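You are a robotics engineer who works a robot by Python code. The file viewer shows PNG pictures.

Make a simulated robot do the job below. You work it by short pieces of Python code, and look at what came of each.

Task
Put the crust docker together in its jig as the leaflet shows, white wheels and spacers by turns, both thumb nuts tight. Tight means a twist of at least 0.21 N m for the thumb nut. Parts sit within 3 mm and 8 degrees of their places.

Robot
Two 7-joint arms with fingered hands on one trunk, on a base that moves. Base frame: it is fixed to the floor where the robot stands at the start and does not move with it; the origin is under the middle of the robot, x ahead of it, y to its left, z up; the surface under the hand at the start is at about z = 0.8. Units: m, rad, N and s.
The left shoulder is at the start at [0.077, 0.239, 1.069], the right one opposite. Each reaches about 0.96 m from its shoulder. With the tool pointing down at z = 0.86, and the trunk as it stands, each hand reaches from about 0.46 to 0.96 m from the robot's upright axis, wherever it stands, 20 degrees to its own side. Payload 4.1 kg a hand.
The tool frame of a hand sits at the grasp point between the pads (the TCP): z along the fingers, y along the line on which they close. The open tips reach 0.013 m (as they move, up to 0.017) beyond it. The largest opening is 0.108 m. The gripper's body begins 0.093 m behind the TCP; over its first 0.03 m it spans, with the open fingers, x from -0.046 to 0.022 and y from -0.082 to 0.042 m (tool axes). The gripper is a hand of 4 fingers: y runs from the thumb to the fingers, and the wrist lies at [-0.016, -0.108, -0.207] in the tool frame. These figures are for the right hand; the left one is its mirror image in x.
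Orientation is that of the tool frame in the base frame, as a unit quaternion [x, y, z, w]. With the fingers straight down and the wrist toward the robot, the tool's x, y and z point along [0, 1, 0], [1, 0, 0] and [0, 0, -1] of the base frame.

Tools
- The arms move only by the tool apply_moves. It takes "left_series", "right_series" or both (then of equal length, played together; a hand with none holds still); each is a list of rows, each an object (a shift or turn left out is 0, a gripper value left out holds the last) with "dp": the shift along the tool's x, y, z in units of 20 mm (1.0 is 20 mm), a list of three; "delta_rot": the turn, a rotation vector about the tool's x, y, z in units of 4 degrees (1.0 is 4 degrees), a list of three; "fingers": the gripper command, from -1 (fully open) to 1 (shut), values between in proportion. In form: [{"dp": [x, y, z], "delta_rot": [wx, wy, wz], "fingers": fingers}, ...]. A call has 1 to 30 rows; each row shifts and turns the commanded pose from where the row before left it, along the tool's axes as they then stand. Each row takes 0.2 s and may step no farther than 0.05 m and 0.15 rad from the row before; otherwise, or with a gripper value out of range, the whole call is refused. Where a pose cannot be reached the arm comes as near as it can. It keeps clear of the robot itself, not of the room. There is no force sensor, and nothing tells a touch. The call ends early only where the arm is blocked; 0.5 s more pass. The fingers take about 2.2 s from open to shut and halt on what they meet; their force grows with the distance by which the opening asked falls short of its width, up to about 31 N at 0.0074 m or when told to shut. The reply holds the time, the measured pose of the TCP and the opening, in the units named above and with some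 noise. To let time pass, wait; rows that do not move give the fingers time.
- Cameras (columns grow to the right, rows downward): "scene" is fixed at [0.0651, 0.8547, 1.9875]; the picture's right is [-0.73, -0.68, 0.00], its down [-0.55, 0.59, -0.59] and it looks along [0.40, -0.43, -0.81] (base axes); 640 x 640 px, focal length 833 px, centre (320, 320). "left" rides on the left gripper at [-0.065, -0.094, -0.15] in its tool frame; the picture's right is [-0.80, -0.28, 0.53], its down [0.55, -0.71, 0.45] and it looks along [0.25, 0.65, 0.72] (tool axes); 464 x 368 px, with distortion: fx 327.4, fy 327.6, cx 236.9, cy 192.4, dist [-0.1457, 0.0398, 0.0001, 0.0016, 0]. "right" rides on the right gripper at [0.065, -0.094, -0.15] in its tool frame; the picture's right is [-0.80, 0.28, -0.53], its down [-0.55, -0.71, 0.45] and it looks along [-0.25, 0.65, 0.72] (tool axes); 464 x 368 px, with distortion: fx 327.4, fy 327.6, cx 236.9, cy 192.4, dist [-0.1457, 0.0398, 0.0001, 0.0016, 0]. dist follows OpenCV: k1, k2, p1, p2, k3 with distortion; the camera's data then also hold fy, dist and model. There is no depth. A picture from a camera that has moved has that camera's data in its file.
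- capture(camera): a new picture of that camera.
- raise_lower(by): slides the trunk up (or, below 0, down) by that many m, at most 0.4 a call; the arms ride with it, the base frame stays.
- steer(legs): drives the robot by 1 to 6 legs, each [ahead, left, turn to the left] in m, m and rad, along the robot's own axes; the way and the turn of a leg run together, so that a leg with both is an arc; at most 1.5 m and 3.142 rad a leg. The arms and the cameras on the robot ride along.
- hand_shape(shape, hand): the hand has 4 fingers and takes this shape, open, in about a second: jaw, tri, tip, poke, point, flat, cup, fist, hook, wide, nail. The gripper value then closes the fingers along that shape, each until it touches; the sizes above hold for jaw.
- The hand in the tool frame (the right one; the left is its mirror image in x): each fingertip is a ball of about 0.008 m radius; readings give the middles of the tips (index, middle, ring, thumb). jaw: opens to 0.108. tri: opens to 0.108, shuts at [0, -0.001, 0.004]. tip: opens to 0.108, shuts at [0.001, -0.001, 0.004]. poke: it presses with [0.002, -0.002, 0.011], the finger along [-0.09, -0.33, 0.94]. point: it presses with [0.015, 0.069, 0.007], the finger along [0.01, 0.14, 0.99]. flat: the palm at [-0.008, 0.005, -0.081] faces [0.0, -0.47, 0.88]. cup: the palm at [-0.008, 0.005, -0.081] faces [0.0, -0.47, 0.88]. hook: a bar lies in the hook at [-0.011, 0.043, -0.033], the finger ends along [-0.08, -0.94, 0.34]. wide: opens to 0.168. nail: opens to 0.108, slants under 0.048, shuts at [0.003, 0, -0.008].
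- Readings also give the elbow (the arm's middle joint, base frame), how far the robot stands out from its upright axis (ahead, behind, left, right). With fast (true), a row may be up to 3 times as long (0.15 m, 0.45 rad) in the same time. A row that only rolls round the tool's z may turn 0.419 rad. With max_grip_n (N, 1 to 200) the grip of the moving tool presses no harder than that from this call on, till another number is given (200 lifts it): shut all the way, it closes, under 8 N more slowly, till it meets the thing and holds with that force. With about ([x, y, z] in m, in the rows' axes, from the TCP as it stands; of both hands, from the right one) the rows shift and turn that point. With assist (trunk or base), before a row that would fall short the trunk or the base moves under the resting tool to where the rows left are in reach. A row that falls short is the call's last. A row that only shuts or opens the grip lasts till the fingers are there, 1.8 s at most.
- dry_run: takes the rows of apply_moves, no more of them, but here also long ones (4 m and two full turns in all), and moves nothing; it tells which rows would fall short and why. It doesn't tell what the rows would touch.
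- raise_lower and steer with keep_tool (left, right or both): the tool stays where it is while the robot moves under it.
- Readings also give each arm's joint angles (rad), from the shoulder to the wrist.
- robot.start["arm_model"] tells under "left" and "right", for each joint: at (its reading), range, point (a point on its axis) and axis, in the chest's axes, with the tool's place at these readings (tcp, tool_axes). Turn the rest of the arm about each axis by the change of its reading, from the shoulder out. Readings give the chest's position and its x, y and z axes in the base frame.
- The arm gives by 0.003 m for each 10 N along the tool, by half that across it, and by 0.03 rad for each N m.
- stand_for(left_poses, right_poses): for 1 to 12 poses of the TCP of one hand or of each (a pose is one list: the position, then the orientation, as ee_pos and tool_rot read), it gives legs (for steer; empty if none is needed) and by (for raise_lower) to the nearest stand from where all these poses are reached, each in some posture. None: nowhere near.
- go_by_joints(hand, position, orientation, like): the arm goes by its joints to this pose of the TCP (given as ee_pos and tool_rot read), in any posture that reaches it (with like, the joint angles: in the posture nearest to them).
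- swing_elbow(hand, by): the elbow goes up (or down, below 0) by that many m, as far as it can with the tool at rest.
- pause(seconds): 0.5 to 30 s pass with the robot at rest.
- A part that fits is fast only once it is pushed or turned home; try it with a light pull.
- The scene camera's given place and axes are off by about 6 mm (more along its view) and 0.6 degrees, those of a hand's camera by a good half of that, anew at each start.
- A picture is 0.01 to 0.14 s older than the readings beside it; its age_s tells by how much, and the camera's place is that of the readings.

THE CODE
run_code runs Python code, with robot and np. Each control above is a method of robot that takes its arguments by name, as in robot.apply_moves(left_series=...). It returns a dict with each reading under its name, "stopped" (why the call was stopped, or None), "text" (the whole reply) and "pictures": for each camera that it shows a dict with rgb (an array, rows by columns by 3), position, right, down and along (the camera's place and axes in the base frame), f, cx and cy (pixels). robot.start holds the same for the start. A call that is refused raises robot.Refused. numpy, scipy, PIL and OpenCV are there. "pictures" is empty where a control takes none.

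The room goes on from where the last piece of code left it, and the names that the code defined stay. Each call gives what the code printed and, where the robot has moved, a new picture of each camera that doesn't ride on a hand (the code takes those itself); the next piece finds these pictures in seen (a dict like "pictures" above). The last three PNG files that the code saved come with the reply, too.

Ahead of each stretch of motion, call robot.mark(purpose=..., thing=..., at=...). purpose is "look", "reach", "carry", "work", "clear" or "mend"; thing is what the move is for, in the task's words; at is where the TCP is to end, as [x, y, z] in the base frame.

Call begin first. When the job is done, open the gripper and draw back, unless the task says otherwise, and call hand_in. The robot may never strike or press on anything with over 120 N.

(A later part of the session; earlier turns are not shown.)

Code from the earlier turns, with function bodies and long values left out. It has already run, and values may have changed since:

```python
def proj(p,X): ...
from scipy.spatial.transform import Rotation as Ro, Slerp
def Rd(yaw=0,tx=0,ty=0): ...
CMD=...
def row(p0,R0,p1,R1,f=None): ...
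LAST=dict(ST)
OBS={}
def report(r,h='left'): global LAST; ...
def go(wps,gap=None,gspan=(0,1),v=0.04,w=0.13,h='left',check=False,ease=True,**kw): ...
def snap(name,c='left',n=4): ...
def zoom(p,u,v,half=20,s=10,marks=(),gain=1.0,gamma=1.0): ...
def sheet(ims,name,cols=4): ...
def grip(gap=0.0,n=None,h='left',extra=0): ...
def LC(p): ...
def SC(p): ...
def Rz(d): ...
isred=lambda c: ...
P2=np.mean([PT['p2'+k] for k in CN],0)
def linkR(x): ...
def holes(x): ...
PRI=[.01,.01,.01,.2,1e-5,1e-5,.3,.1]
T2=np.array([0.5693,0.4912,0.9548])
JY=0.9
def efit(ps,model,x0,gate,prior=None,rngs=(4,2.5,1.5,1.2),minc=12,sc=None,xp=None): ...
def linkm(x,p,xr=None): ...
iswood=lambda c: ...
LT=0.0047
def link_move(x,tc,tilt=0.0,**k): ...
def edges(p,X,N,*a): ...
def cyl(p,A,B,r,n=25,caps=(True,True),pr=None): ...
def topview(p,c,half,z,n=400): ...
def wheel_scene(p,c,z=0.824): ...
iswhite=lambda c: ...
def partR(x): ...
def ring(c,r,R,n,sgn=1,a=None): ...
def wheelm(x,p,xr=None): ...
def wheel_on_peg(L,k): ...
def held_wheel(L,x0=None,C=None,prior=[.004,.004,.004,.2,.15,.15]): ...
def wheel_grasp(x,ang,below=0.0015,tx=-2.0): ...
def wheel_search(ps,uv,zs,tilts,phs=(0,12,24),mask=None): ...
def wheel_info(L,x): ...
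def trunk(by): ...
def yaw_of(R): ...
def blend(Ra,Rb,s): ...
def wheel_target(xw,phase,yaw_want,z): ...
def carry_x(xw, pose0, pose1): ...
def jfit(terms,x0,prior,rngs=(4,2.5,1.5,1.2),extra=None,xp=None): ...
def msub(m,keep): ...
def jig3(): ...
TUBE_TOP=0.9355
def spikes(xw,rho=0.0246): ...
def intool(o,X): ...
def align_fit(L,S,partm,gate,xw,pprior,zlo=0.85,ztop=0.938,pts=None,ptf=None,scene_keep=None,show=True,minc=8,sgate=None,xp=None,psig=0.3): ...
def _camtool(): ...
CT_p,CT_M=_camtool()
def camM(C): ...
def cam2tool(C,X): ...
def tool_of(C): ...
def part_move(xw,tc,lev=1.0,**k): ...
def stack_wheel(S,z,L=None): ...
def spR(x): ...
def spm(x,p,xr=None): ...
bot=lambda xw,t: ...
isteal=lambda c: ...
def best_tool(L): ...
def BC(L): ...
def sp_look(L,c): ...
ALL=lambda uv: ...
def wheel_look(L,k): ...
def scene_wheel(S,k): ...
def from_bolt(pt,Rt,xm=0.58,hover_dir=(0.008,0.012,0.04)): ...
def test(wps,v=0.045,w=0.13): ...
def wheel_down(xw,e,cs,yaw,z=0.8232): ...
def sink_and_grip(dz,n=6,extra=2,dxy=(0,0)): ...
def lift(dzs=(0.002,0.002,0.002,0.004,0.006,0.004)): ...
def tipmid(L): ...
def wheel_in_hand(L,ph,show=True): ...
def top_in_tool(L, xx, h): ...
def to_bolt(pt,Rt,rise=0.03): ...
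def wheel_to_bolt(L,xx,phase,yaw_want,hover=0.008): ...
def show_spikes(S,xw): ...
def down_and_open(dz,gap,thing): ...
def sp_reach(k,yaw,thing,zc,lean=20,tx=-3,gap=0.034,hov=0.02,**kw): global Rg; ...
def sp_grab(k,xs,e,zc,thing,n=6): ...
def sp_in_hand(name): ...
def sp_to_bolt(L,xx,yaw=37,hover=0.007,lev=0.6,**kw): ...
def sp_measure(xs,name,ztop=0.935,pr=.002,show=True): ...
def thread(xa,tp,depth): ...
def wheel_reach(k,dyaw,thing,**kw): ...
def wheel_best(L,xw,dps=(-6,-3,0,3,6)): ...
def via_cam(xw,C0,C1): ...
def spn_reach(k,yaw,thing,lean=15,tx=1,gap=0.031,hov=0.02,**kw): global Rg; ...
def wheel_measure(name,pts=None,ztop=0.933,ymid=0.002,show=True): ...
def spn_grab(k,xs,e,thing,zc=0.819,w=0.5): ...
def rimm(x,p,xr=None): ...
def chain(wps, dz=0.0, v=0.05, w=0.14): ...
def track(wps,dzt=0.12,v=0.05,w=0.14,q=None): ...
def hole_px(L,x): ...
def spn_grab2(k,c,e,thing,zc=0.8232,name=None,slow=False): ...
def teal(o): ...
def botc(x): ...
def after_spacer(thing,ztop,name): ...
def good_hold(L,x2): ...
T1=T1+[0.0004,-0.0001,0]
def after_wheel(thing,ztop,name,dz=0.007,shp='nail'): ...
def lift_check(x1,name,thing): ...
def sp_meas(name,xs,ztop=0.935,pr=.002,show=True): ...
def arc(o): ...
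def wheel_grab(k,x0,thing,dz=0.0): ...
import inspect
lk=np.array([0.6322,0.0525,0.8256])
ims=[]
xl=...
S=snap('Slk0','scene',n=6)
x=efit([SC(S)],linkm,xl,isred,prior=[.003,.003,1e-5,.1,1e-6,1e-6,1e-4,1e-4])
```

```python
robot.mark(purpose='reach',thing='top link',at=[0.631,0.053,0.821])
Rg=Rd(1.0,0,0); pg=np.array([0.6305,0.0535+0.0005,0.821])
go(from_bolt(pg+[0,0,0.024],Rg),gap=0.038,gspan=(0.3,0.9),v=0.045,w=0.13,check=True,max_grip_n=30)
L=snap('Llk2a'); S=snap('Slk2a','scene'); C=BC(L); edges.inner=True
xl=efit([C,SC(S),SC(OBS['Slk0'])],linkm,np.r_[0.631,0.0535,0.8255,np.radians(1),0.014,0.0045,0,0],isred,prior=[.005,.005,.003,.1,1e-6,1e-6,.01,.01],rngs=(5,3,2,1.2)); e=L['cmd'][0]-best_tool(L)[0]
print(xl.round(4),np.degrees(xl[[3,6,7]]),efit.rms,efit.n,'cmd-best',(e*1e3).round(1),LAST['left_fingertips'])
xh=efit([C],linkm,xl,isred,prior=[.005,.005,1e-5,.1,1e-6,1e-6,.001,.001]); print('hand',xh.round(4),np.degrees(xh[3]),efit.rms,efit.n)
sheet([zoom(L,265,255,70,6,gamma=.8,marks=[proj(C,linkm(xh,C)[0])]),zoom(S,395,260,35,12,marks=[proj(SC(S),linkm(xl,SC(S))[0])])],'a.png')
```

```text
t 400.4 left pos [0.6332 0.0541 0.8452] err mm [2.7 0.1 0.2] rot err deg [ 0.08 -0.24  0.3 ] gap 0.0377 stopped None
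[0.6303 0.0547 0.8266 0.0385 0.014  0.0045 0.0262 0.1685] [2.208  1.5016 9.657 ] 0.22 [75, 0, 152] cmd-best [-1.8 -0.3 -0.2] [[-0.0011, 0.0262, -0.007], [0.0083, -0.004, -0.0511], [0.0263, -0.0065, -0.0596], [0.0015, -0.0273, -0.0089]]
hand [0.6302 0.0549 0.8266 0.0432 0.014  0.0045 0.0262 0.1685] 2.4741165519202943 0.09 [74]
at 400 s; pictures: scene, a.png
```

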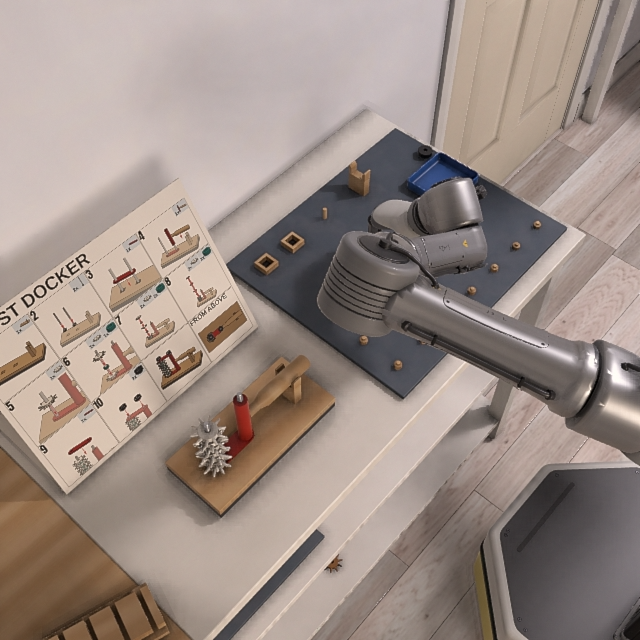

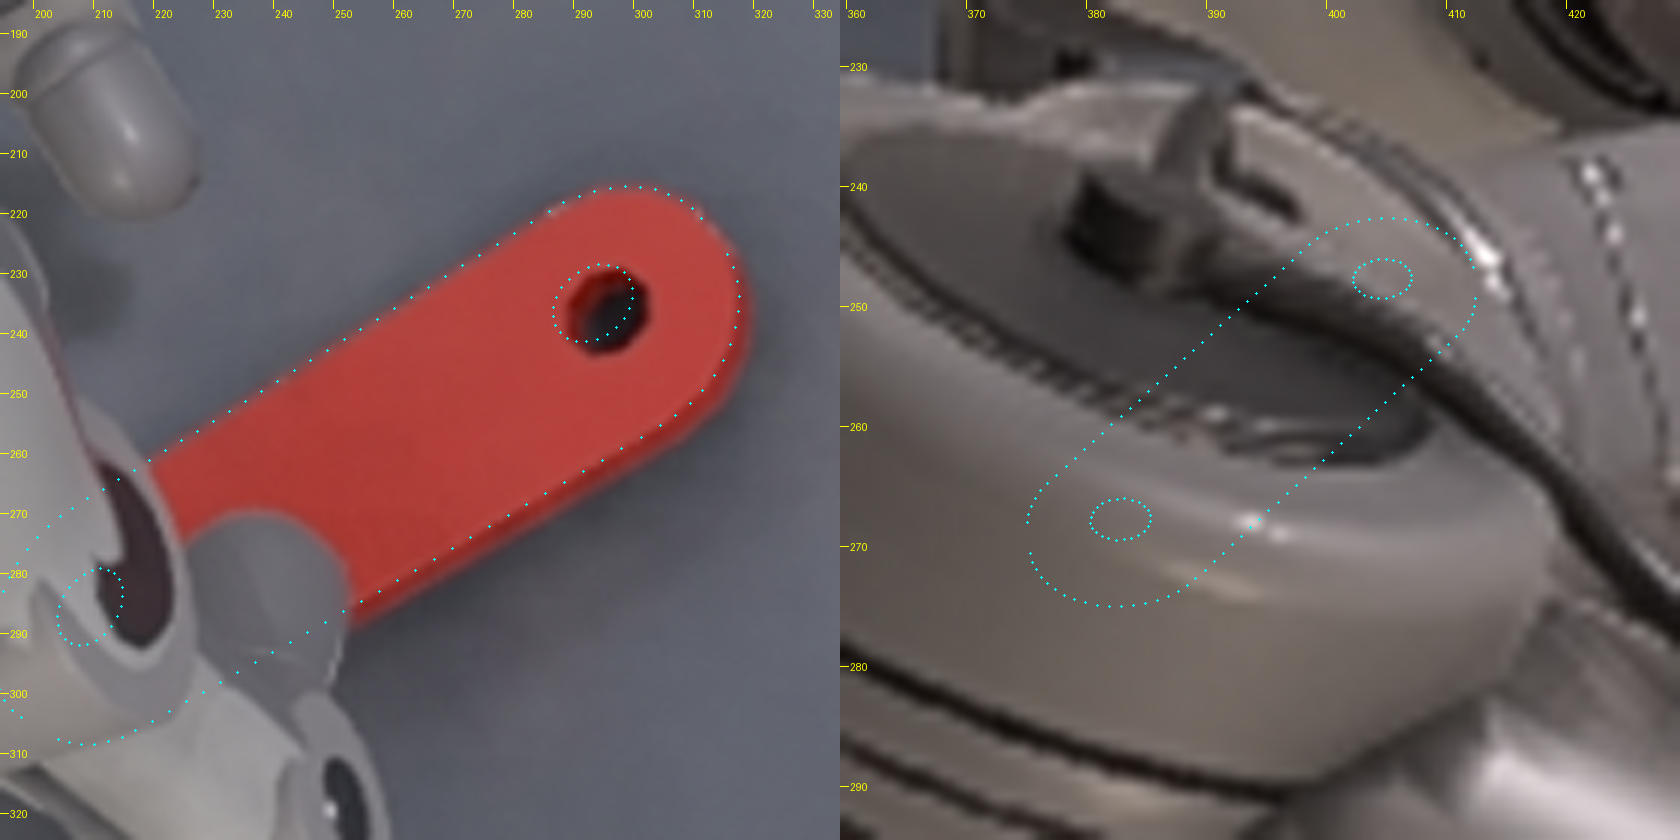

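```python
for inner in (True,False):
    edges.inner=inner
    xl=efit([C,SC(OBS['Slk0'])],linkm,np.r_[0.631,0.0535,0.8255,np.radians(1),0.014,0.0045,0,0],isred,prior=[.005,.005,.003,.1,1e-6,1e-6,1e-5,1e-5],rngs=(5,3,2,1.2))
    print(inner,xl.round(4),np.degrees(xl[[3,6,7]]),efit.rms,efit.n)
    xh=efit([C],linkm,xl,isred,prior=[.005,.005,1e-6,.1,1e-6,1e-6,1e-5,1e-5]); print('hand',xh.round(4),np.degrees(xh[3]),efit.rms,efit.n)
    if inner: im0=zoom(L,275,250,50,8,gamma=.8,marks=[proj(C,linkm(xh,C)[0])])
sheet([im0,zoom(L,275,250,50,8,gamma=.8,marks=[proj(C,linkm(xh,C)[0])])],'a.png')
```

```text
True [ 0.6299  0.0544  0.8246  0.0156  0.014   0.0045  0.     -0.    ] [ 0.8943  0.     -0.    ] 0.23 [91, 149]
hand [ 0.6298  0.0544  0.8246  0.0184  0.014   0.0045  0.     -0.    ] 1.0519648053589254 0.12 [91]
False [ 0.6298  0.0544  0.8246  0.0163  0.014   0.0045  0.     -0.    ] [ 0.9322  0.     -0.    ] 0.24 [80, 129]
hand [ 0.6297  0.0544  0.8246  0.018   0.014   0.0045  0.     -0.    ] 1.0286687355194182 0.09 [80]
at 400 s; pictures: a.png
```

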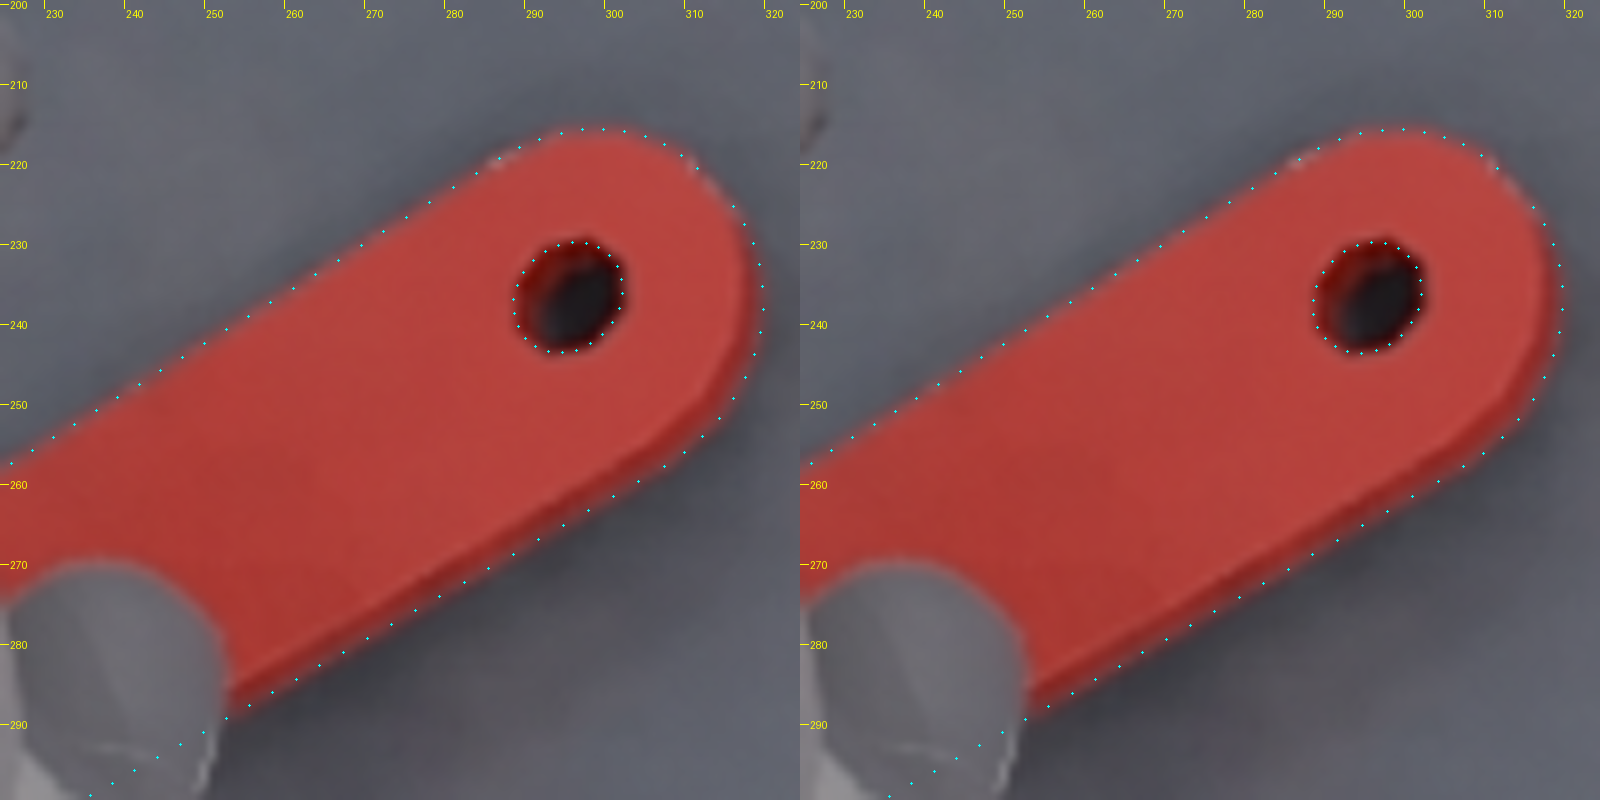

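```python
Rg=Rd(1.0,0,-2); top=np.array([0.6298,0.0544,0.8250]); e=np.array([-0.0014,-0.0004,-0.0002])
pg=top-Rg@np.array([-0.0007,-0.0006,-0.0047])+e
go([(pg+[0,0,0.009],Rg),(pg,Rg)],v=0.008)
L=snap('Llk2b'); C=BC(L); edges.inner=False
x0=efit([C],linkm,np.r_[top,np.radians(1),0.014,0.0045,0,0],isred,prior=[.005,.005,1e-6,.1,1e-6,1e-6,1e-5,1e-5]); m=cam2tool(C,x0[:3])
print(x0.round(4),efit.rms,efit.n,'in tool',(m*1e3).round(1),'tips',LAST['left_fingertips'],proj(C,np.array(holes(x0))).round(1).tolist())
ims=[zoom(L,245,245,60,6,gamma=.7,marks=[proj(C,linkm(x0,C)[0])])]
if abs(m[1]+0.0006)<0.002 and abs(m[2]+0.0047)<0.0016:
    grip(0.0,n=5,extra=2); L1=snap('Llk2c'); ims.append(zoom(L1,245,245,60,6,gamma=.7,marks=[proj(C,linkm(x0,C)[0])]))
sheet(ims,'a.png')
```

```text
t 401.8 left pos [0.6304 0.057  0.8191] err mm [ 1.4  2.5 -1. ] rot err deg [ 0.3  -0.22  0.14] gap 0.0377 stopped None
[0.6287 0.0548 0.825  0.0186 0.014  0.0045 0.     0.    ] 0.09 [75] in tool [-1.2 -1.5 -5.2] tips [[-0.0011, 0.0262, -0.007], [0.0083, -0.004, -0.0511], [0.0263, -0.0065, -0.0596], [0.0015, -0.0273, -0.0089]] [[188.5, 273.0], [279.0, 218.3]]
t 403.7 left pos [0.632  0.0548 0.8202] err mm [3.  0.3 0.1] rot err deg [ 0.3  -0.38  0.47] gap 0.0213 stopped None
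  tips [[-0.0022, 0.0189, -0.0079], [0.0091, -0.0042, -0.0593], [0.0268, -0.0069, -0.0671], [-0.0002, -0.0192, -0.0084]]
at 404 s; pictures: scene, a.png
```

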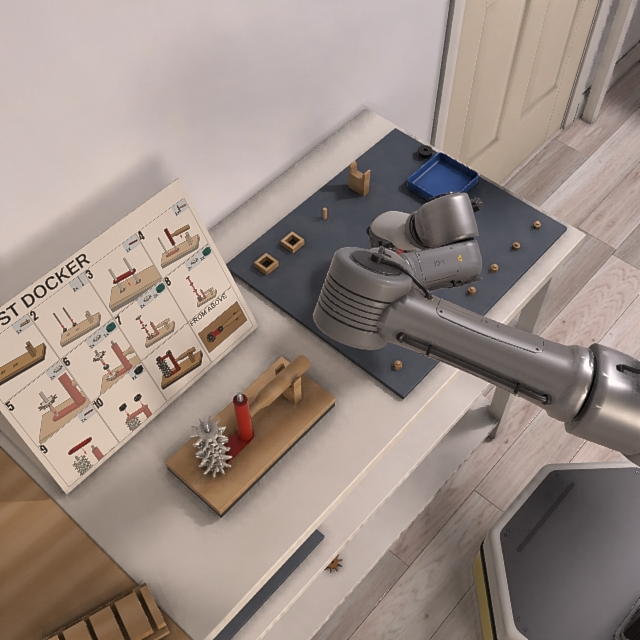

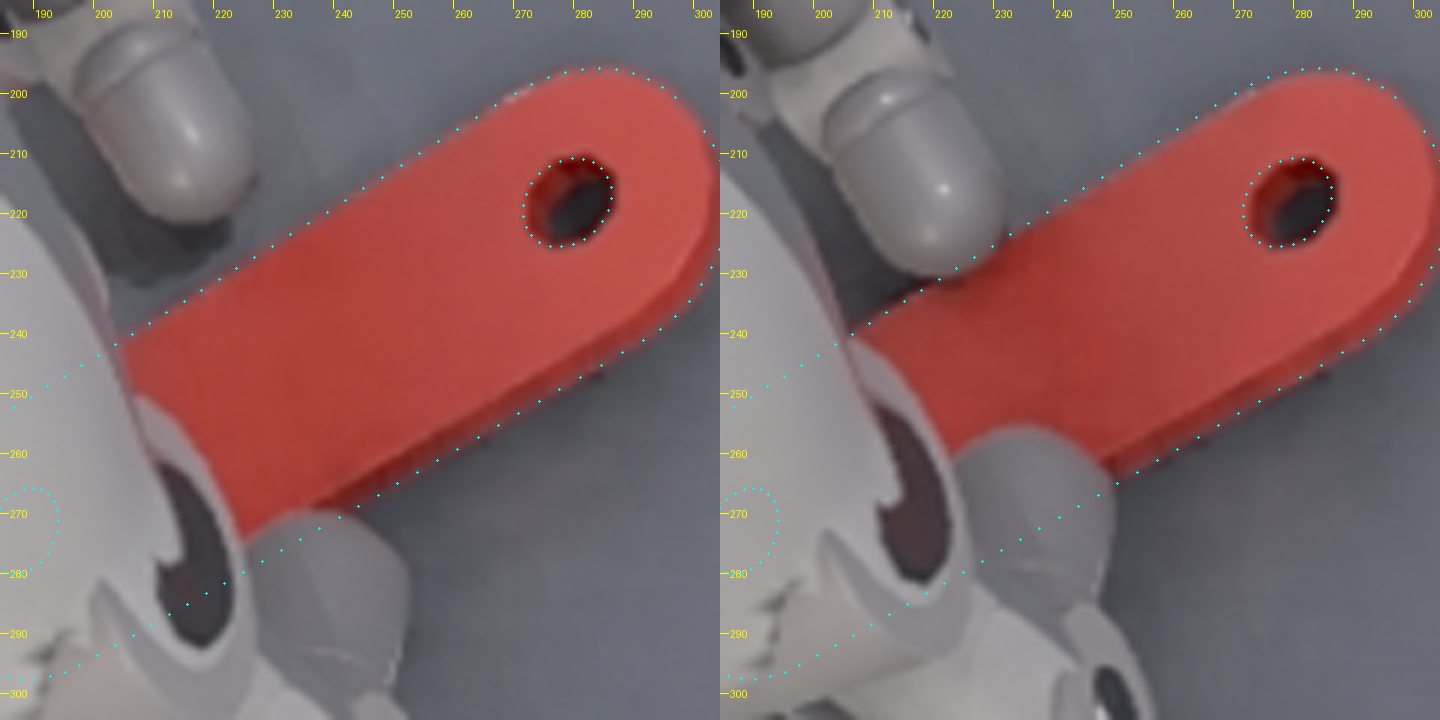

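```python
robot.mark(purpose='carry',thing='top link',at=[0.569,0.524,0.94])
lift((0.004,0.008,0.008,0.008,0.004))
L=snap('Llk2d'); C=BC(L); edges.inner=False
best=None
for tx_ in(-0.1,0,0.1):
    x=efit([C],linkm,x0+np.r_[0,0,0.032,0,0,0,tx_,0],isred,prior=[.003,.003,.002,.1,1e-6,1e-6,.15,.05],rngs=(5,3,2,1.2)); sc_=efit.n[0]/(efit.rms+.1)
    print(x.round(4),np.degrees(x[[3,6,7]]).round(1),efit.rms,efit.n,'in tool',(cam2tool(C,x[:3])*1e3).round(1))
    if best is None or sc_>best[0]: best=(sc_,x)
x1=best[1]
sheet([zoom(L,250,240,60,8,gamma=.7,marks=[proj(C,linkm(x1,C)[0])])],'a.png')
```

```text
t 405.2 left pos [0.6307 0.0561 0.853 ] err mm [1.7 1.6 0.9] rot err deg [ 0.22 -0.14  0.3 ] gap 0.0206 stopped None
  tips [-0.0017, 0.0185, -0.0068] [-0.0002, -0.0192, -0.0084]
[0.6318 0.0545 0.8529 0.0001 0.014  0.0045 0.0764 0.0005] [0.  4.4 0. ] 0.09 [71] in tool [-0.9  1.7 -0.1]
[ 0.632   0.0545  0.8526  0.0028  0.014   0.0045  0.0796 -0.0039] [ 0.2  4.6 -0.2] 0.1 [73] in tool [-0.9  1.8  0.2]
[ 0.6318  0.0544  0.8529  0.0088  0.014   0.0045  0.0883 -0.0023] [ 0.5  5.1 -0.1] 0.09 [73] in tool [-0.9  1.6 -0.1]
at 405 s; pictures: scene, a.png
```

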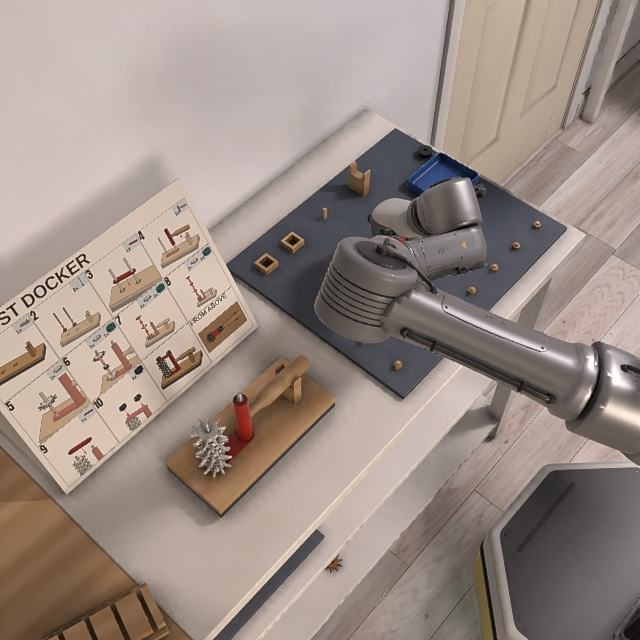

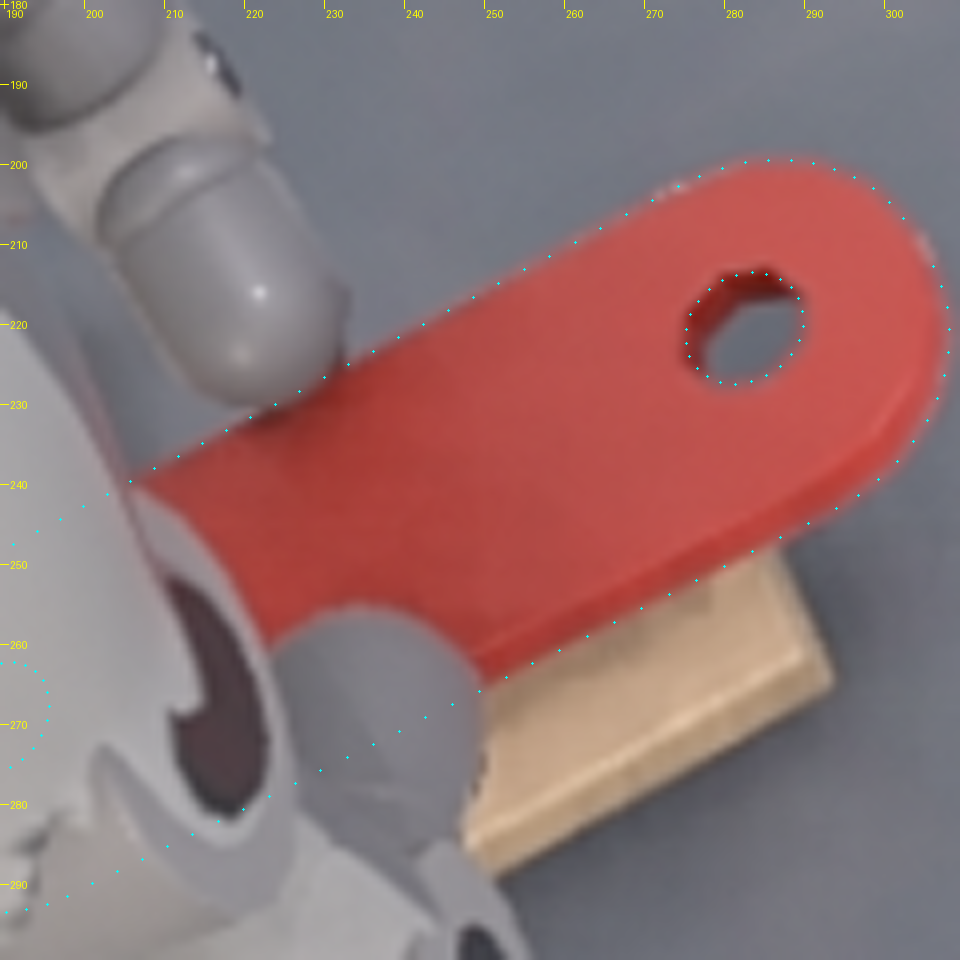

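```python
C=BC(L); M=cam2tool(C,x1[:3]); r_=(M-CT_p)/np.linalg.norm(M-CT_p); Xt=M+r_*(tipmid(L)[1]+0.0005-M[1])/r_[1]; print('Xt',Xt)
x1m=x1.copy(); x1m[3]=np.radians(0.3); x1m[6]=np.radians(5.0); x1m[7]=0
Rt=Rz(JY)@linkR(x1m).T@CMD['left'][1]; tc=(T1+T2)/2+[0,0,LT+0.008]; pt=tc-Rt@Xt+np.array([-0.0003,-0.0009,0.0003])
print(yaw_of(Rt),Rt[:,2])
go(to_bolt(pt,Rt),v=0.04,w=0.13,check=True); print(LAST['left_joint angles'],LAST['left_fingertips'])
L=snap('Llk2e'); S=snap('Slk2e','scene'); C=BC(L); xk=np.r_[tc,np.radians(JY),0.014,0.0045,0,0]
sheet([zoom(L,270,255,70,6,gamma=.8,marks=[proj(C,linkm(xk,C)[0])]+list(proj(C,np.vstack([T1,T2])))),zoom(S,222,412,35,12,gamma=.8,marks=[proj(SC(S),linkm(xk,SC(S))[0])])],'a.png')
```

```text
Xt [-0.0019  0.0002 -0.0022]
1.5961954664148048 [ 0.0019 -0.1219 -0.9925]
t 409.2 left pos [0.5687 0.5242 0.9649] err mm [ 0.2 -0.2 -0.4] rot err deg [ 0.27 -0.06  0.19] gap 0.0204 stopped None
[1.819, 1.874, -1.97, 2.018, 1.529, -0.688, 0.604] [[-0.0017, 0.0185, -0.0068], [0.0092, -0.004, -0.0608], [0.0265, -0.0058, -0.0693], [-0.0002, -0.0192, -0.0084]]
at 409 s; pictures: scene, a.png
```

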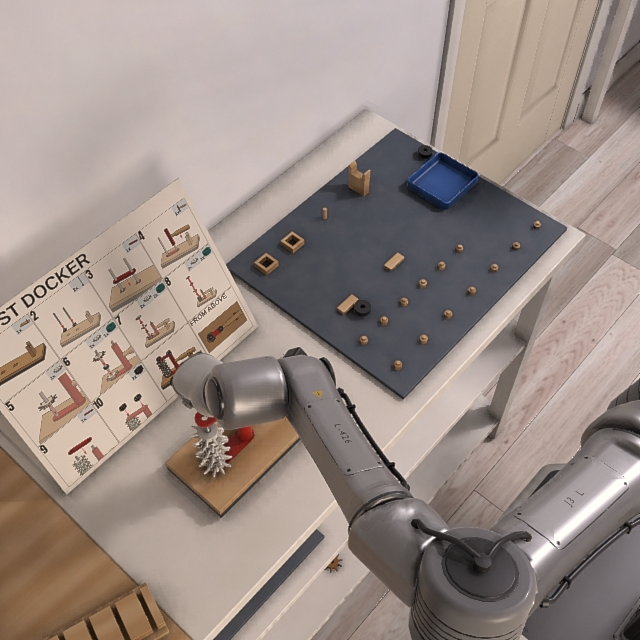

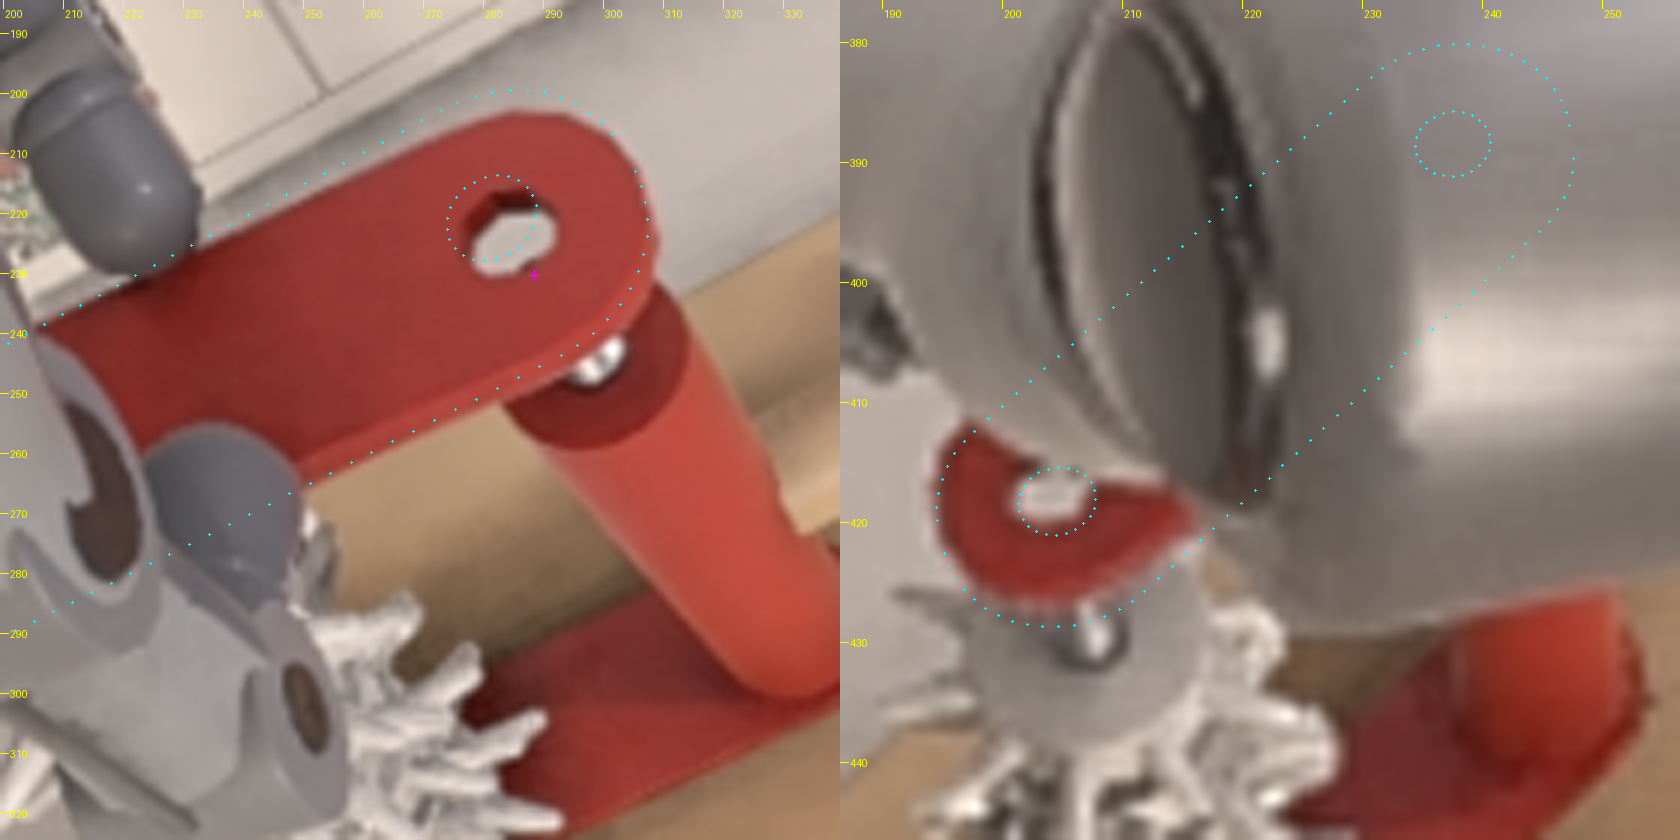

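```python
src=inspect.getsource(jfit).replace("edges.inner=True","edges.inner=not getattr(gate,'outer',False)"); JFIT_SRC=src; exec(src)
isredo=lambda c:isred(c)
isredo.outer=True
def link_fit(L,S,xw,show=True,ymid=0.0015,pr=(.003,.003,.003,.05,.12,.03)):
    n=6; D=SC(S); full=lambda x:np.r_[x[:4],0.014,0.0045,x[4:6]]
    def camf(x):
        C=LC(L); q=dict(C); Q=Ro.from_rotvec(x[n+3:n+6]).as_matrix(); t=np.array(L['rd']['left_ee_pos'])
        q['position']=t+Q@(C['position']-t)+x[n:n+3]
        for k in('right','down','along'): q[k]=Q@C[k]
        return q
    t2=lambda x:T2+[x[n+6],x[n+7],0]
    at2=lambda x,z:P2+(t2(x)-P2)*(z-P2[2])/(T2[2]-P2[2])
    tube=lambda x,p:cyl(p,at2(x,0.895),at2(x,TUBE_TOP),0.011,n=14,caps=(False,True))
    J=jig3()
    terms=[(camf,lambda x,p:linkm(full(x),p),isredo,8,0.3),(camf,tube,isred,8,0.5),(camf,lambda x,p:J,iswood,10,0.4),(lambda x:D,lambda x,p:msub(linkm(full(x),p),keep),isredo,8,0.3)]
    u=proj(D,linkm(xw,D)[0]); keep=KEEP(u)
    ex=lambda x:np.array([(cam2tool(camf(x),x[:3])[1]-tipmid(L)[1]-ymid)/0.0003])
    x=jfit(terms,np.r_[xw[:4],xw[6:8],np.zeros(8)],list(pr)+[.0012]*3+[.004]*3+[.0006]*2,extra=ex,rngs=(4,2.5,1.5,1.2))
    C=camf(x); xf=full(x); h1,h2=holes(xf); dn=linkR(xf)[:,2]*LT
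    print('link',xf[:3],np.degrees(xf[[3,6,7]]).round(1),'cam',(x[n:n+3]*1e3).round(1),np.degrees(x[n+3:n+6]).round(2),'T2',(x[n+6:]*1e3).round(1),jfit.n,jfit.rms,'in tool',(cam2tool(C,x[:3])*1e3).round(1))
    print('  hole bottoms - tips mm',((h1-dn-T1)*1e3).round(1),((h2-dn-t2(x))*1e3).round(1),'sd',(np.sqrt(np.diag(jfit.cov))[:6]*1e3).round(1))
    if show:
        mk=lambda p,idx:[proj(p,terms[i][1](x,p)[0]) for i in idx]
        sheet([zoom(L,285,245,50,8,gamma=.8,marks=mk(C,[0,1,2])+[proj(C,t2(x))]),zoom(S,207,422,20,20,gamma=.8,marks=mk(D,[3])+[proj(D,T1)])],'a.png')
    link_fit.C=C
    return xf,t2(x)
KEEP=lambda u:(u[:,1]>411+0.3*(u[:,0]-197))&(u[:,0]<214)
xk0=xk.copy(); xk0[6]=0.08
xa,t2_=link_fit(L,S,xk0)
```

```text
link [0.5704 0.5229 0.9662] [1.  5.7 1. ] cam [ 0.1 -0.3  0.9] [ 0.01 -0.09 -0.15] T2 [ 0.2 -0.1] [64, 27, 58, 39] [0.11, 0.29, 0.14, 0.15] in tool [-1.   1.2 -0.7]
  hole bottoms - tips mm [ 1.  -0.6 10. ] [ 1.3 -0.1  3.5] sd [ 0.6  0.3  0.9 14.6 20.3 14.8]
at 409 s; pictures: a.png
```

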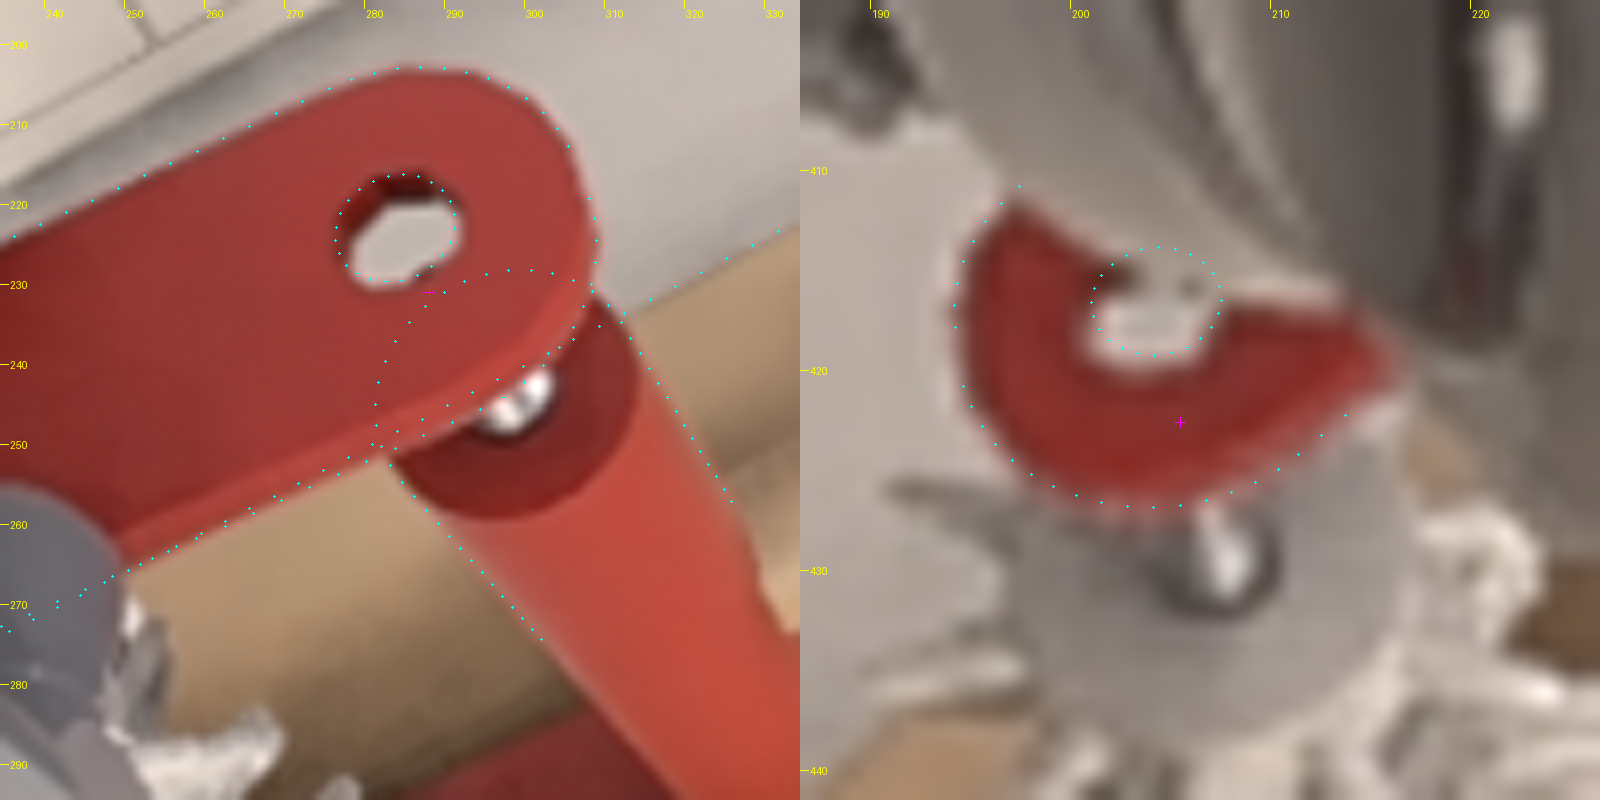

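```python
xa0,_=link_fit(L,S,xa,show=False,ymid=0.0)
src=inspect.getsource(link_fit).replace("ymid)/0.0003","ymid)/ysd").replace("ymid=0.0015,","ymid=0.001,ysd=0.0006,"); LINKFIT_SRC=src; exec(src)
xa1,_=link_fit(L,S,xa,show=False,ysd=0.01)
xa,t2_=link_fit(L,S,xa,show=False)
```

```text
link [0.5697 0.5231 0.9674] [0.7 5.2 2.4] cam [ 0.4 -0.1  0.3] [ 0.03 -0.07 -0.15] T2 [0.2 0.1] [63, 32, 58, 40] [0.16, 0.3, 0.15, 0.15] in tool [-1.2  0.1 -2.6]
  hole bottoms - tips mm [ 0.5 -0.4 10.9] [ 0.3 -0.1  5. ] sd [ 0.5  0.3  0.9 14.9 19.8 14.3]
link [0.5704 0.523  0.9662] [1.1 5.9 1.2] cam [ 0.3 -0.2  0.6] [ 0.03 -0.07 -0.14] T2 [ 0.2 -0.1] [64, 29, 58, 39] [0.11, 0.28, 0.15, 0.17] in tool [-1.  1. -1.]
  hole bottoms - tips mm [ 1.  -0.5 10. ] [1.5 0.  3.3] sd [ 0.6  0.3  1.1 14.7 20.3 18. ]
link [0.5703 0.523  0.9663] [1.1 5.8 1.4] cam [ 0.3 -0.2  0.5] [ 0.04 -0.08 -0.14] T2 [ 0.2 -0.1] [64, 29, 58, 39] [0.12, 0.26, 0.15, 0.16] in tool [-1.1  0.9 -1.2]
  hole bottoms - tips mm [ 0.9 -0.5 10.1] [ 1.3 -0.   3.6] sd [ 0.6  0.3  1.1 14.7 20.2 16.6]
at 409 s; pictures: none, as the robot has not moved
```

```python
xm_=0.6*xa+0.4*xa0; xm_[7]*=0.6
tc=(T1+T2)/2+[0,-0.0001,LT+0.0026]
xk=link_move(xm_,tc,tilt=1.0,v=0.005,w=0.04)
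L=snap('Llk2f'); S=snap('Slk2f','scene'); print(LAST['left_fingertips'])
KEEP=lambda u:(u[:,1]>413+0.3*(u[:,0]-197))&(u[:,0]<214)
xa,t2_=link_fit(L,S,xk)
```

```text
t 410.3 left pos [0.5687 0.5241 0.9606] err mm [ 1.3 -0.8  0.1] rot err deg [ 0.03 -0.26  0.06] gap 0.0204 stopped None
[[-0.0017, 0.0185, -0.0068], [0.0092, -0.004, -0.0608], [0.0265, -0.0058, -0.0693], [-0.0002, -0.0192, -0.0084]]
link [0.5689 0.5229 0.9626] [1.1 1.7 0. ] cam [ 0.4 -0.4  0.3] [ 0.02 -0.14 -0.23] T2 [ 0.3 -0.3] [63, 28, 60, 9] [0.11, 0.37, 0.18, 0.1] in tool [-1.2  0.8 -1.4]
  hole bottoms - tips mm [-0.4 -0.8  4.1] [-0.1 -0.4  2.2] sd [ 0.8  0.3  1.1 17.1 22.1 17.3]
at 410 s; pictures: scene, a.png
```

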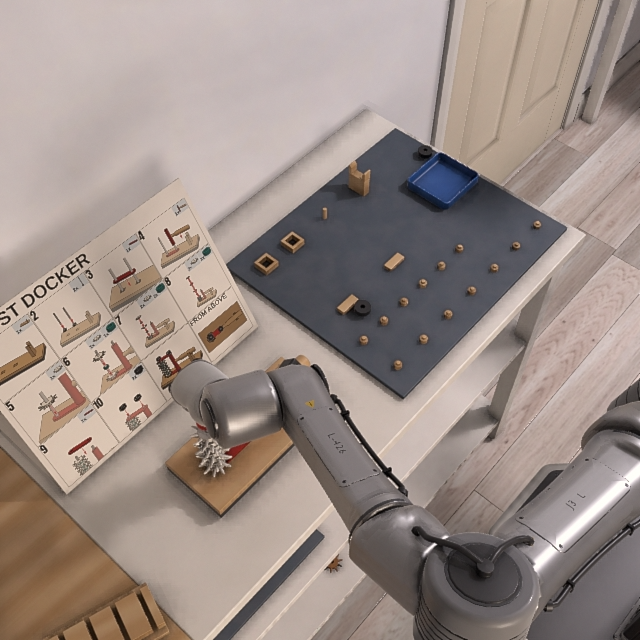

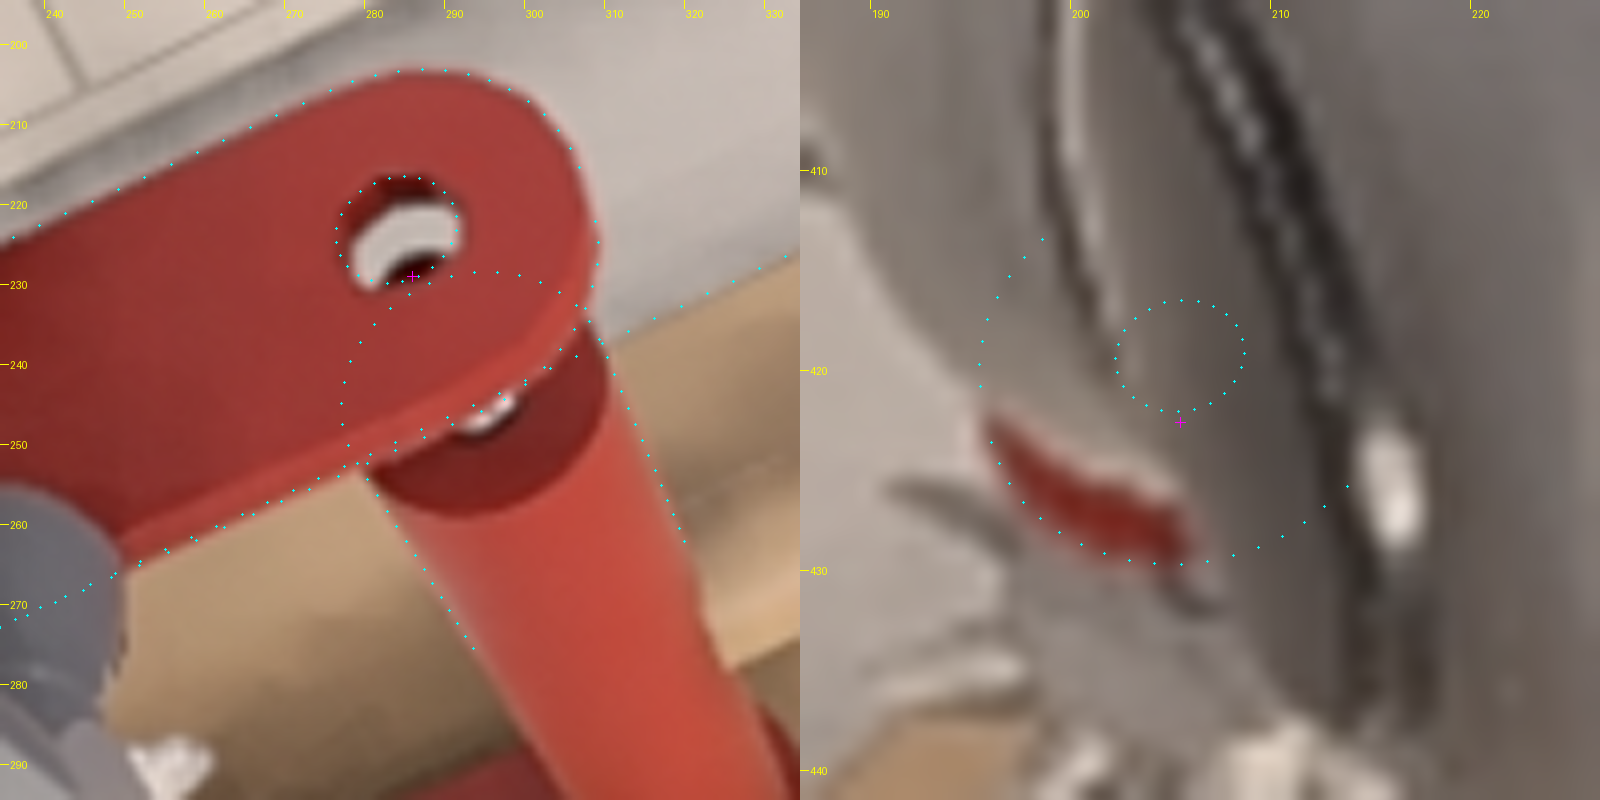

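```python
p0,R0=CMD['left']; rows=[]; dsum=np.zeros(3)
for s in [[0.0003,0.00055,-0.0007],[0,0,-0.002],[0,0,-0.002],[0,0,-0.0025],[0,0,-0.0028]]:
    p=p0+np.array(s); rows.append(row(p0,R0,p,R0)); p0=p; dsum+=s
r=robot.apply_moves(left_series=rows); CMD['left']=[p0,R0]; report(r); print(r['left_fingertips'])
L=snap('Llk2g'); S=snap('Slk2g','scene'); xk=xa.copy(); xk[:3]+=dsum
KEEP=lambda u:(u[:,1]>424+0.3*(u[:,0]-197))&(u[:,0]<208)
xb,t2_=link_fit(L,S,xk)
```

```text
t 411.7 left pos [0.5698 0.525  0.9514] err mm [ 2.1 -0.5  0.9] rot err deg [ 0.03 -0.1   0.04] gap 0.0202 stopped None
[[-0.0017, 0.018, -0.0071], [0.0092, -0.004, -0.0608], [0.0265, -0.0058, -0.0693], [0.0, -0.0186, -0.0087]]
link [0.5691 0.5242 0.9518] [-1.   8.1  0. ] cam [-0.6 -1.5  0.4] [-0.02  0.03 -0.  ] T2 [0.1 0.3] [56, 22, 46, 0] [0.12, 0.44, 0.16, None] in tool [-0.8  0.7 -0.6]
  hole bottoms - tips mm [ 1.   0.7 -3.1] [ -0.8   1.2 -12.2] sd [ 1.   0.5  1.4 19.6 25.5 18.4]
at 412 s; pictures: scene, a.png
```

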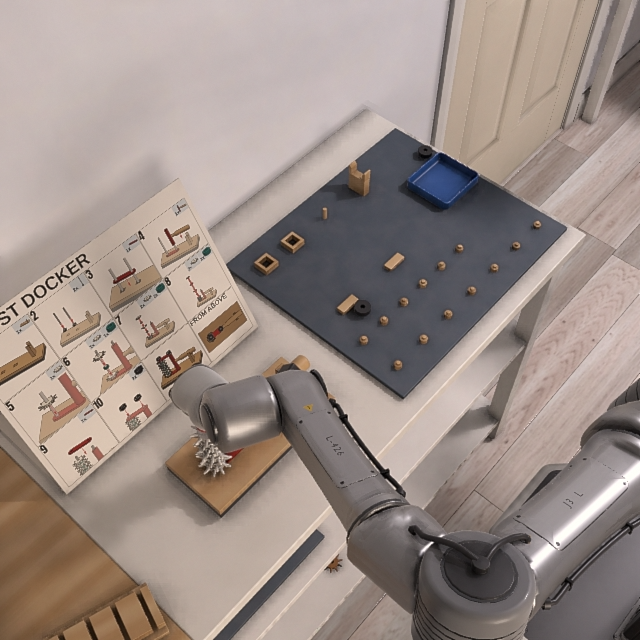

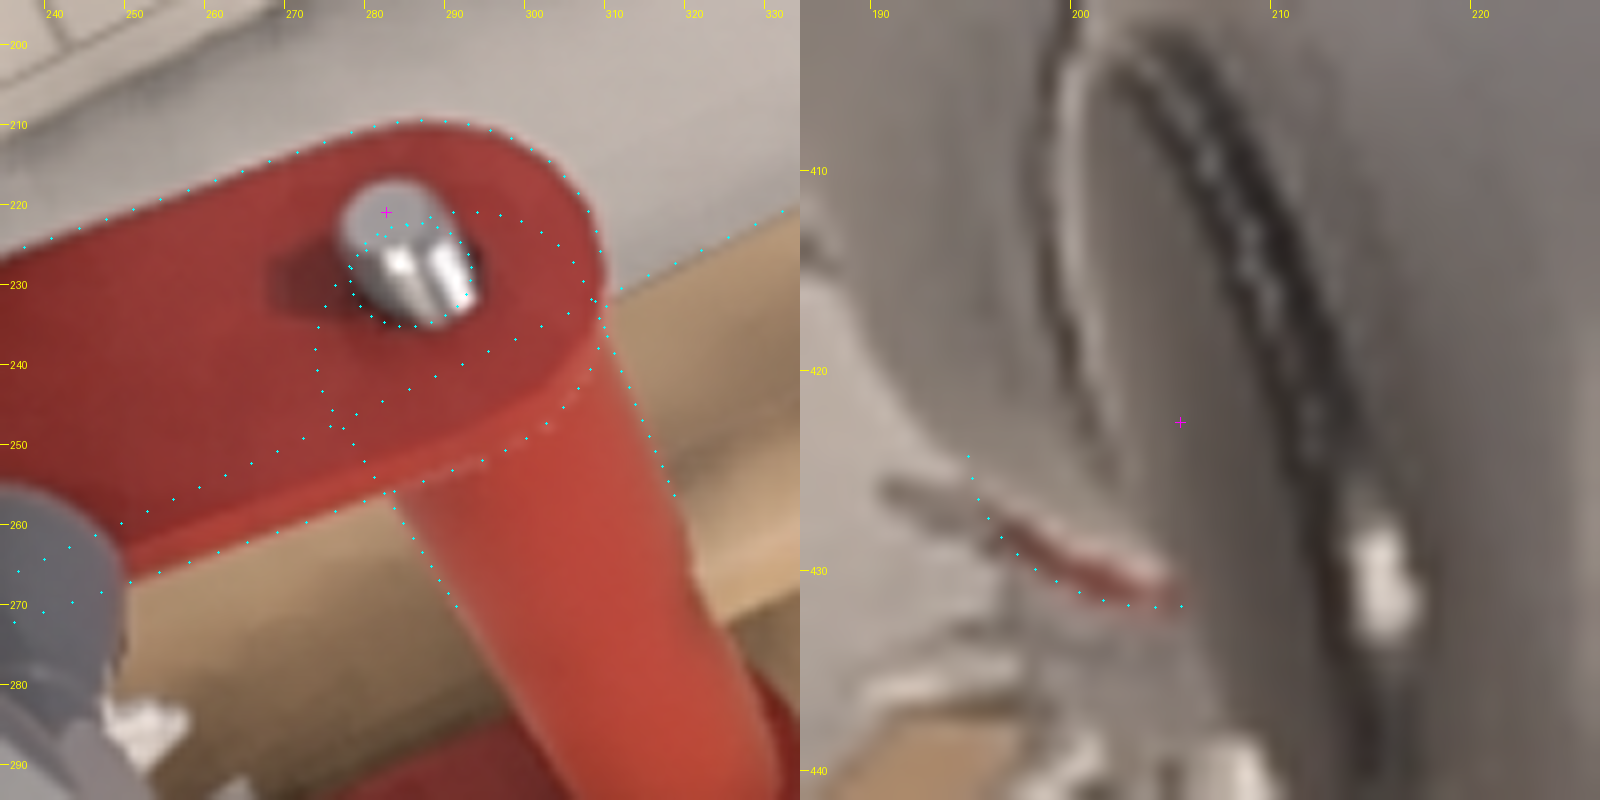

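```python
Lw=OBS['Lw1i']; Cw=BC(Lw); edges.inner=True
xw=efit([Cw],wheelm,np.r_[T1[:2],0.935,np.radians(24),0,0],iswhite,prior=[.003,.003,1e-6,.1,1e-5,1e-5],rngs=(4,2,1.2),minc=6); print('wheel',xw[:3],efit.rms,efit.n)
for z in (0.951,0.953,0.955): print(z,proj(Cw,np.r_[xw[:2],z]).round(1))
Sx=OBS['Slk2a']; Dx=SC(Sx)
tipr=lambda c,z:ring(np.r_[c[:2],z],0.004,np.eye(3),24)[0]
sheet([zoom(Lw,225,247,20,20,gamma=.8,marks=[proj(Cw,tipr(xw,0.9548)),proj(Cw,tipr(xw,0.935))]),zoom(Sx,222,412,25,16,gamma=.8,marks=[proj(Dx,tipr(T1,0.9548)),proj(Dx,tipr(T2,0.9548))])],'a.png')
D=SC(S); ims=[]
for dx,dz in [(0,-3),(1.2,-2),(-1.2,-4)]:
    xk=np.r_[(T1+T2)/2,np.radians(JY),0.014,0.0045,np.radians(8),0]; h1=holes(xk)[0]-linkR(xk)[:,2]*LT; xk[:3]+=T1+[dx*1e-3,0,dz*1e-3]-h1
    ims.append(zoom(S,201,429,10,30,gamma=.8,marks=[proj(D,linkm(xk,D)[0])]))
sheet(ims,'b.png')
```

```text
wheel [0.5672 0.5554 0.935 ] 0.32 [121]
0.951 [219.9 243.9]
0.953 [218.  242.6]
0.955 [216.1 241.2]
at 412 s; pictures: a.png, b.png
```

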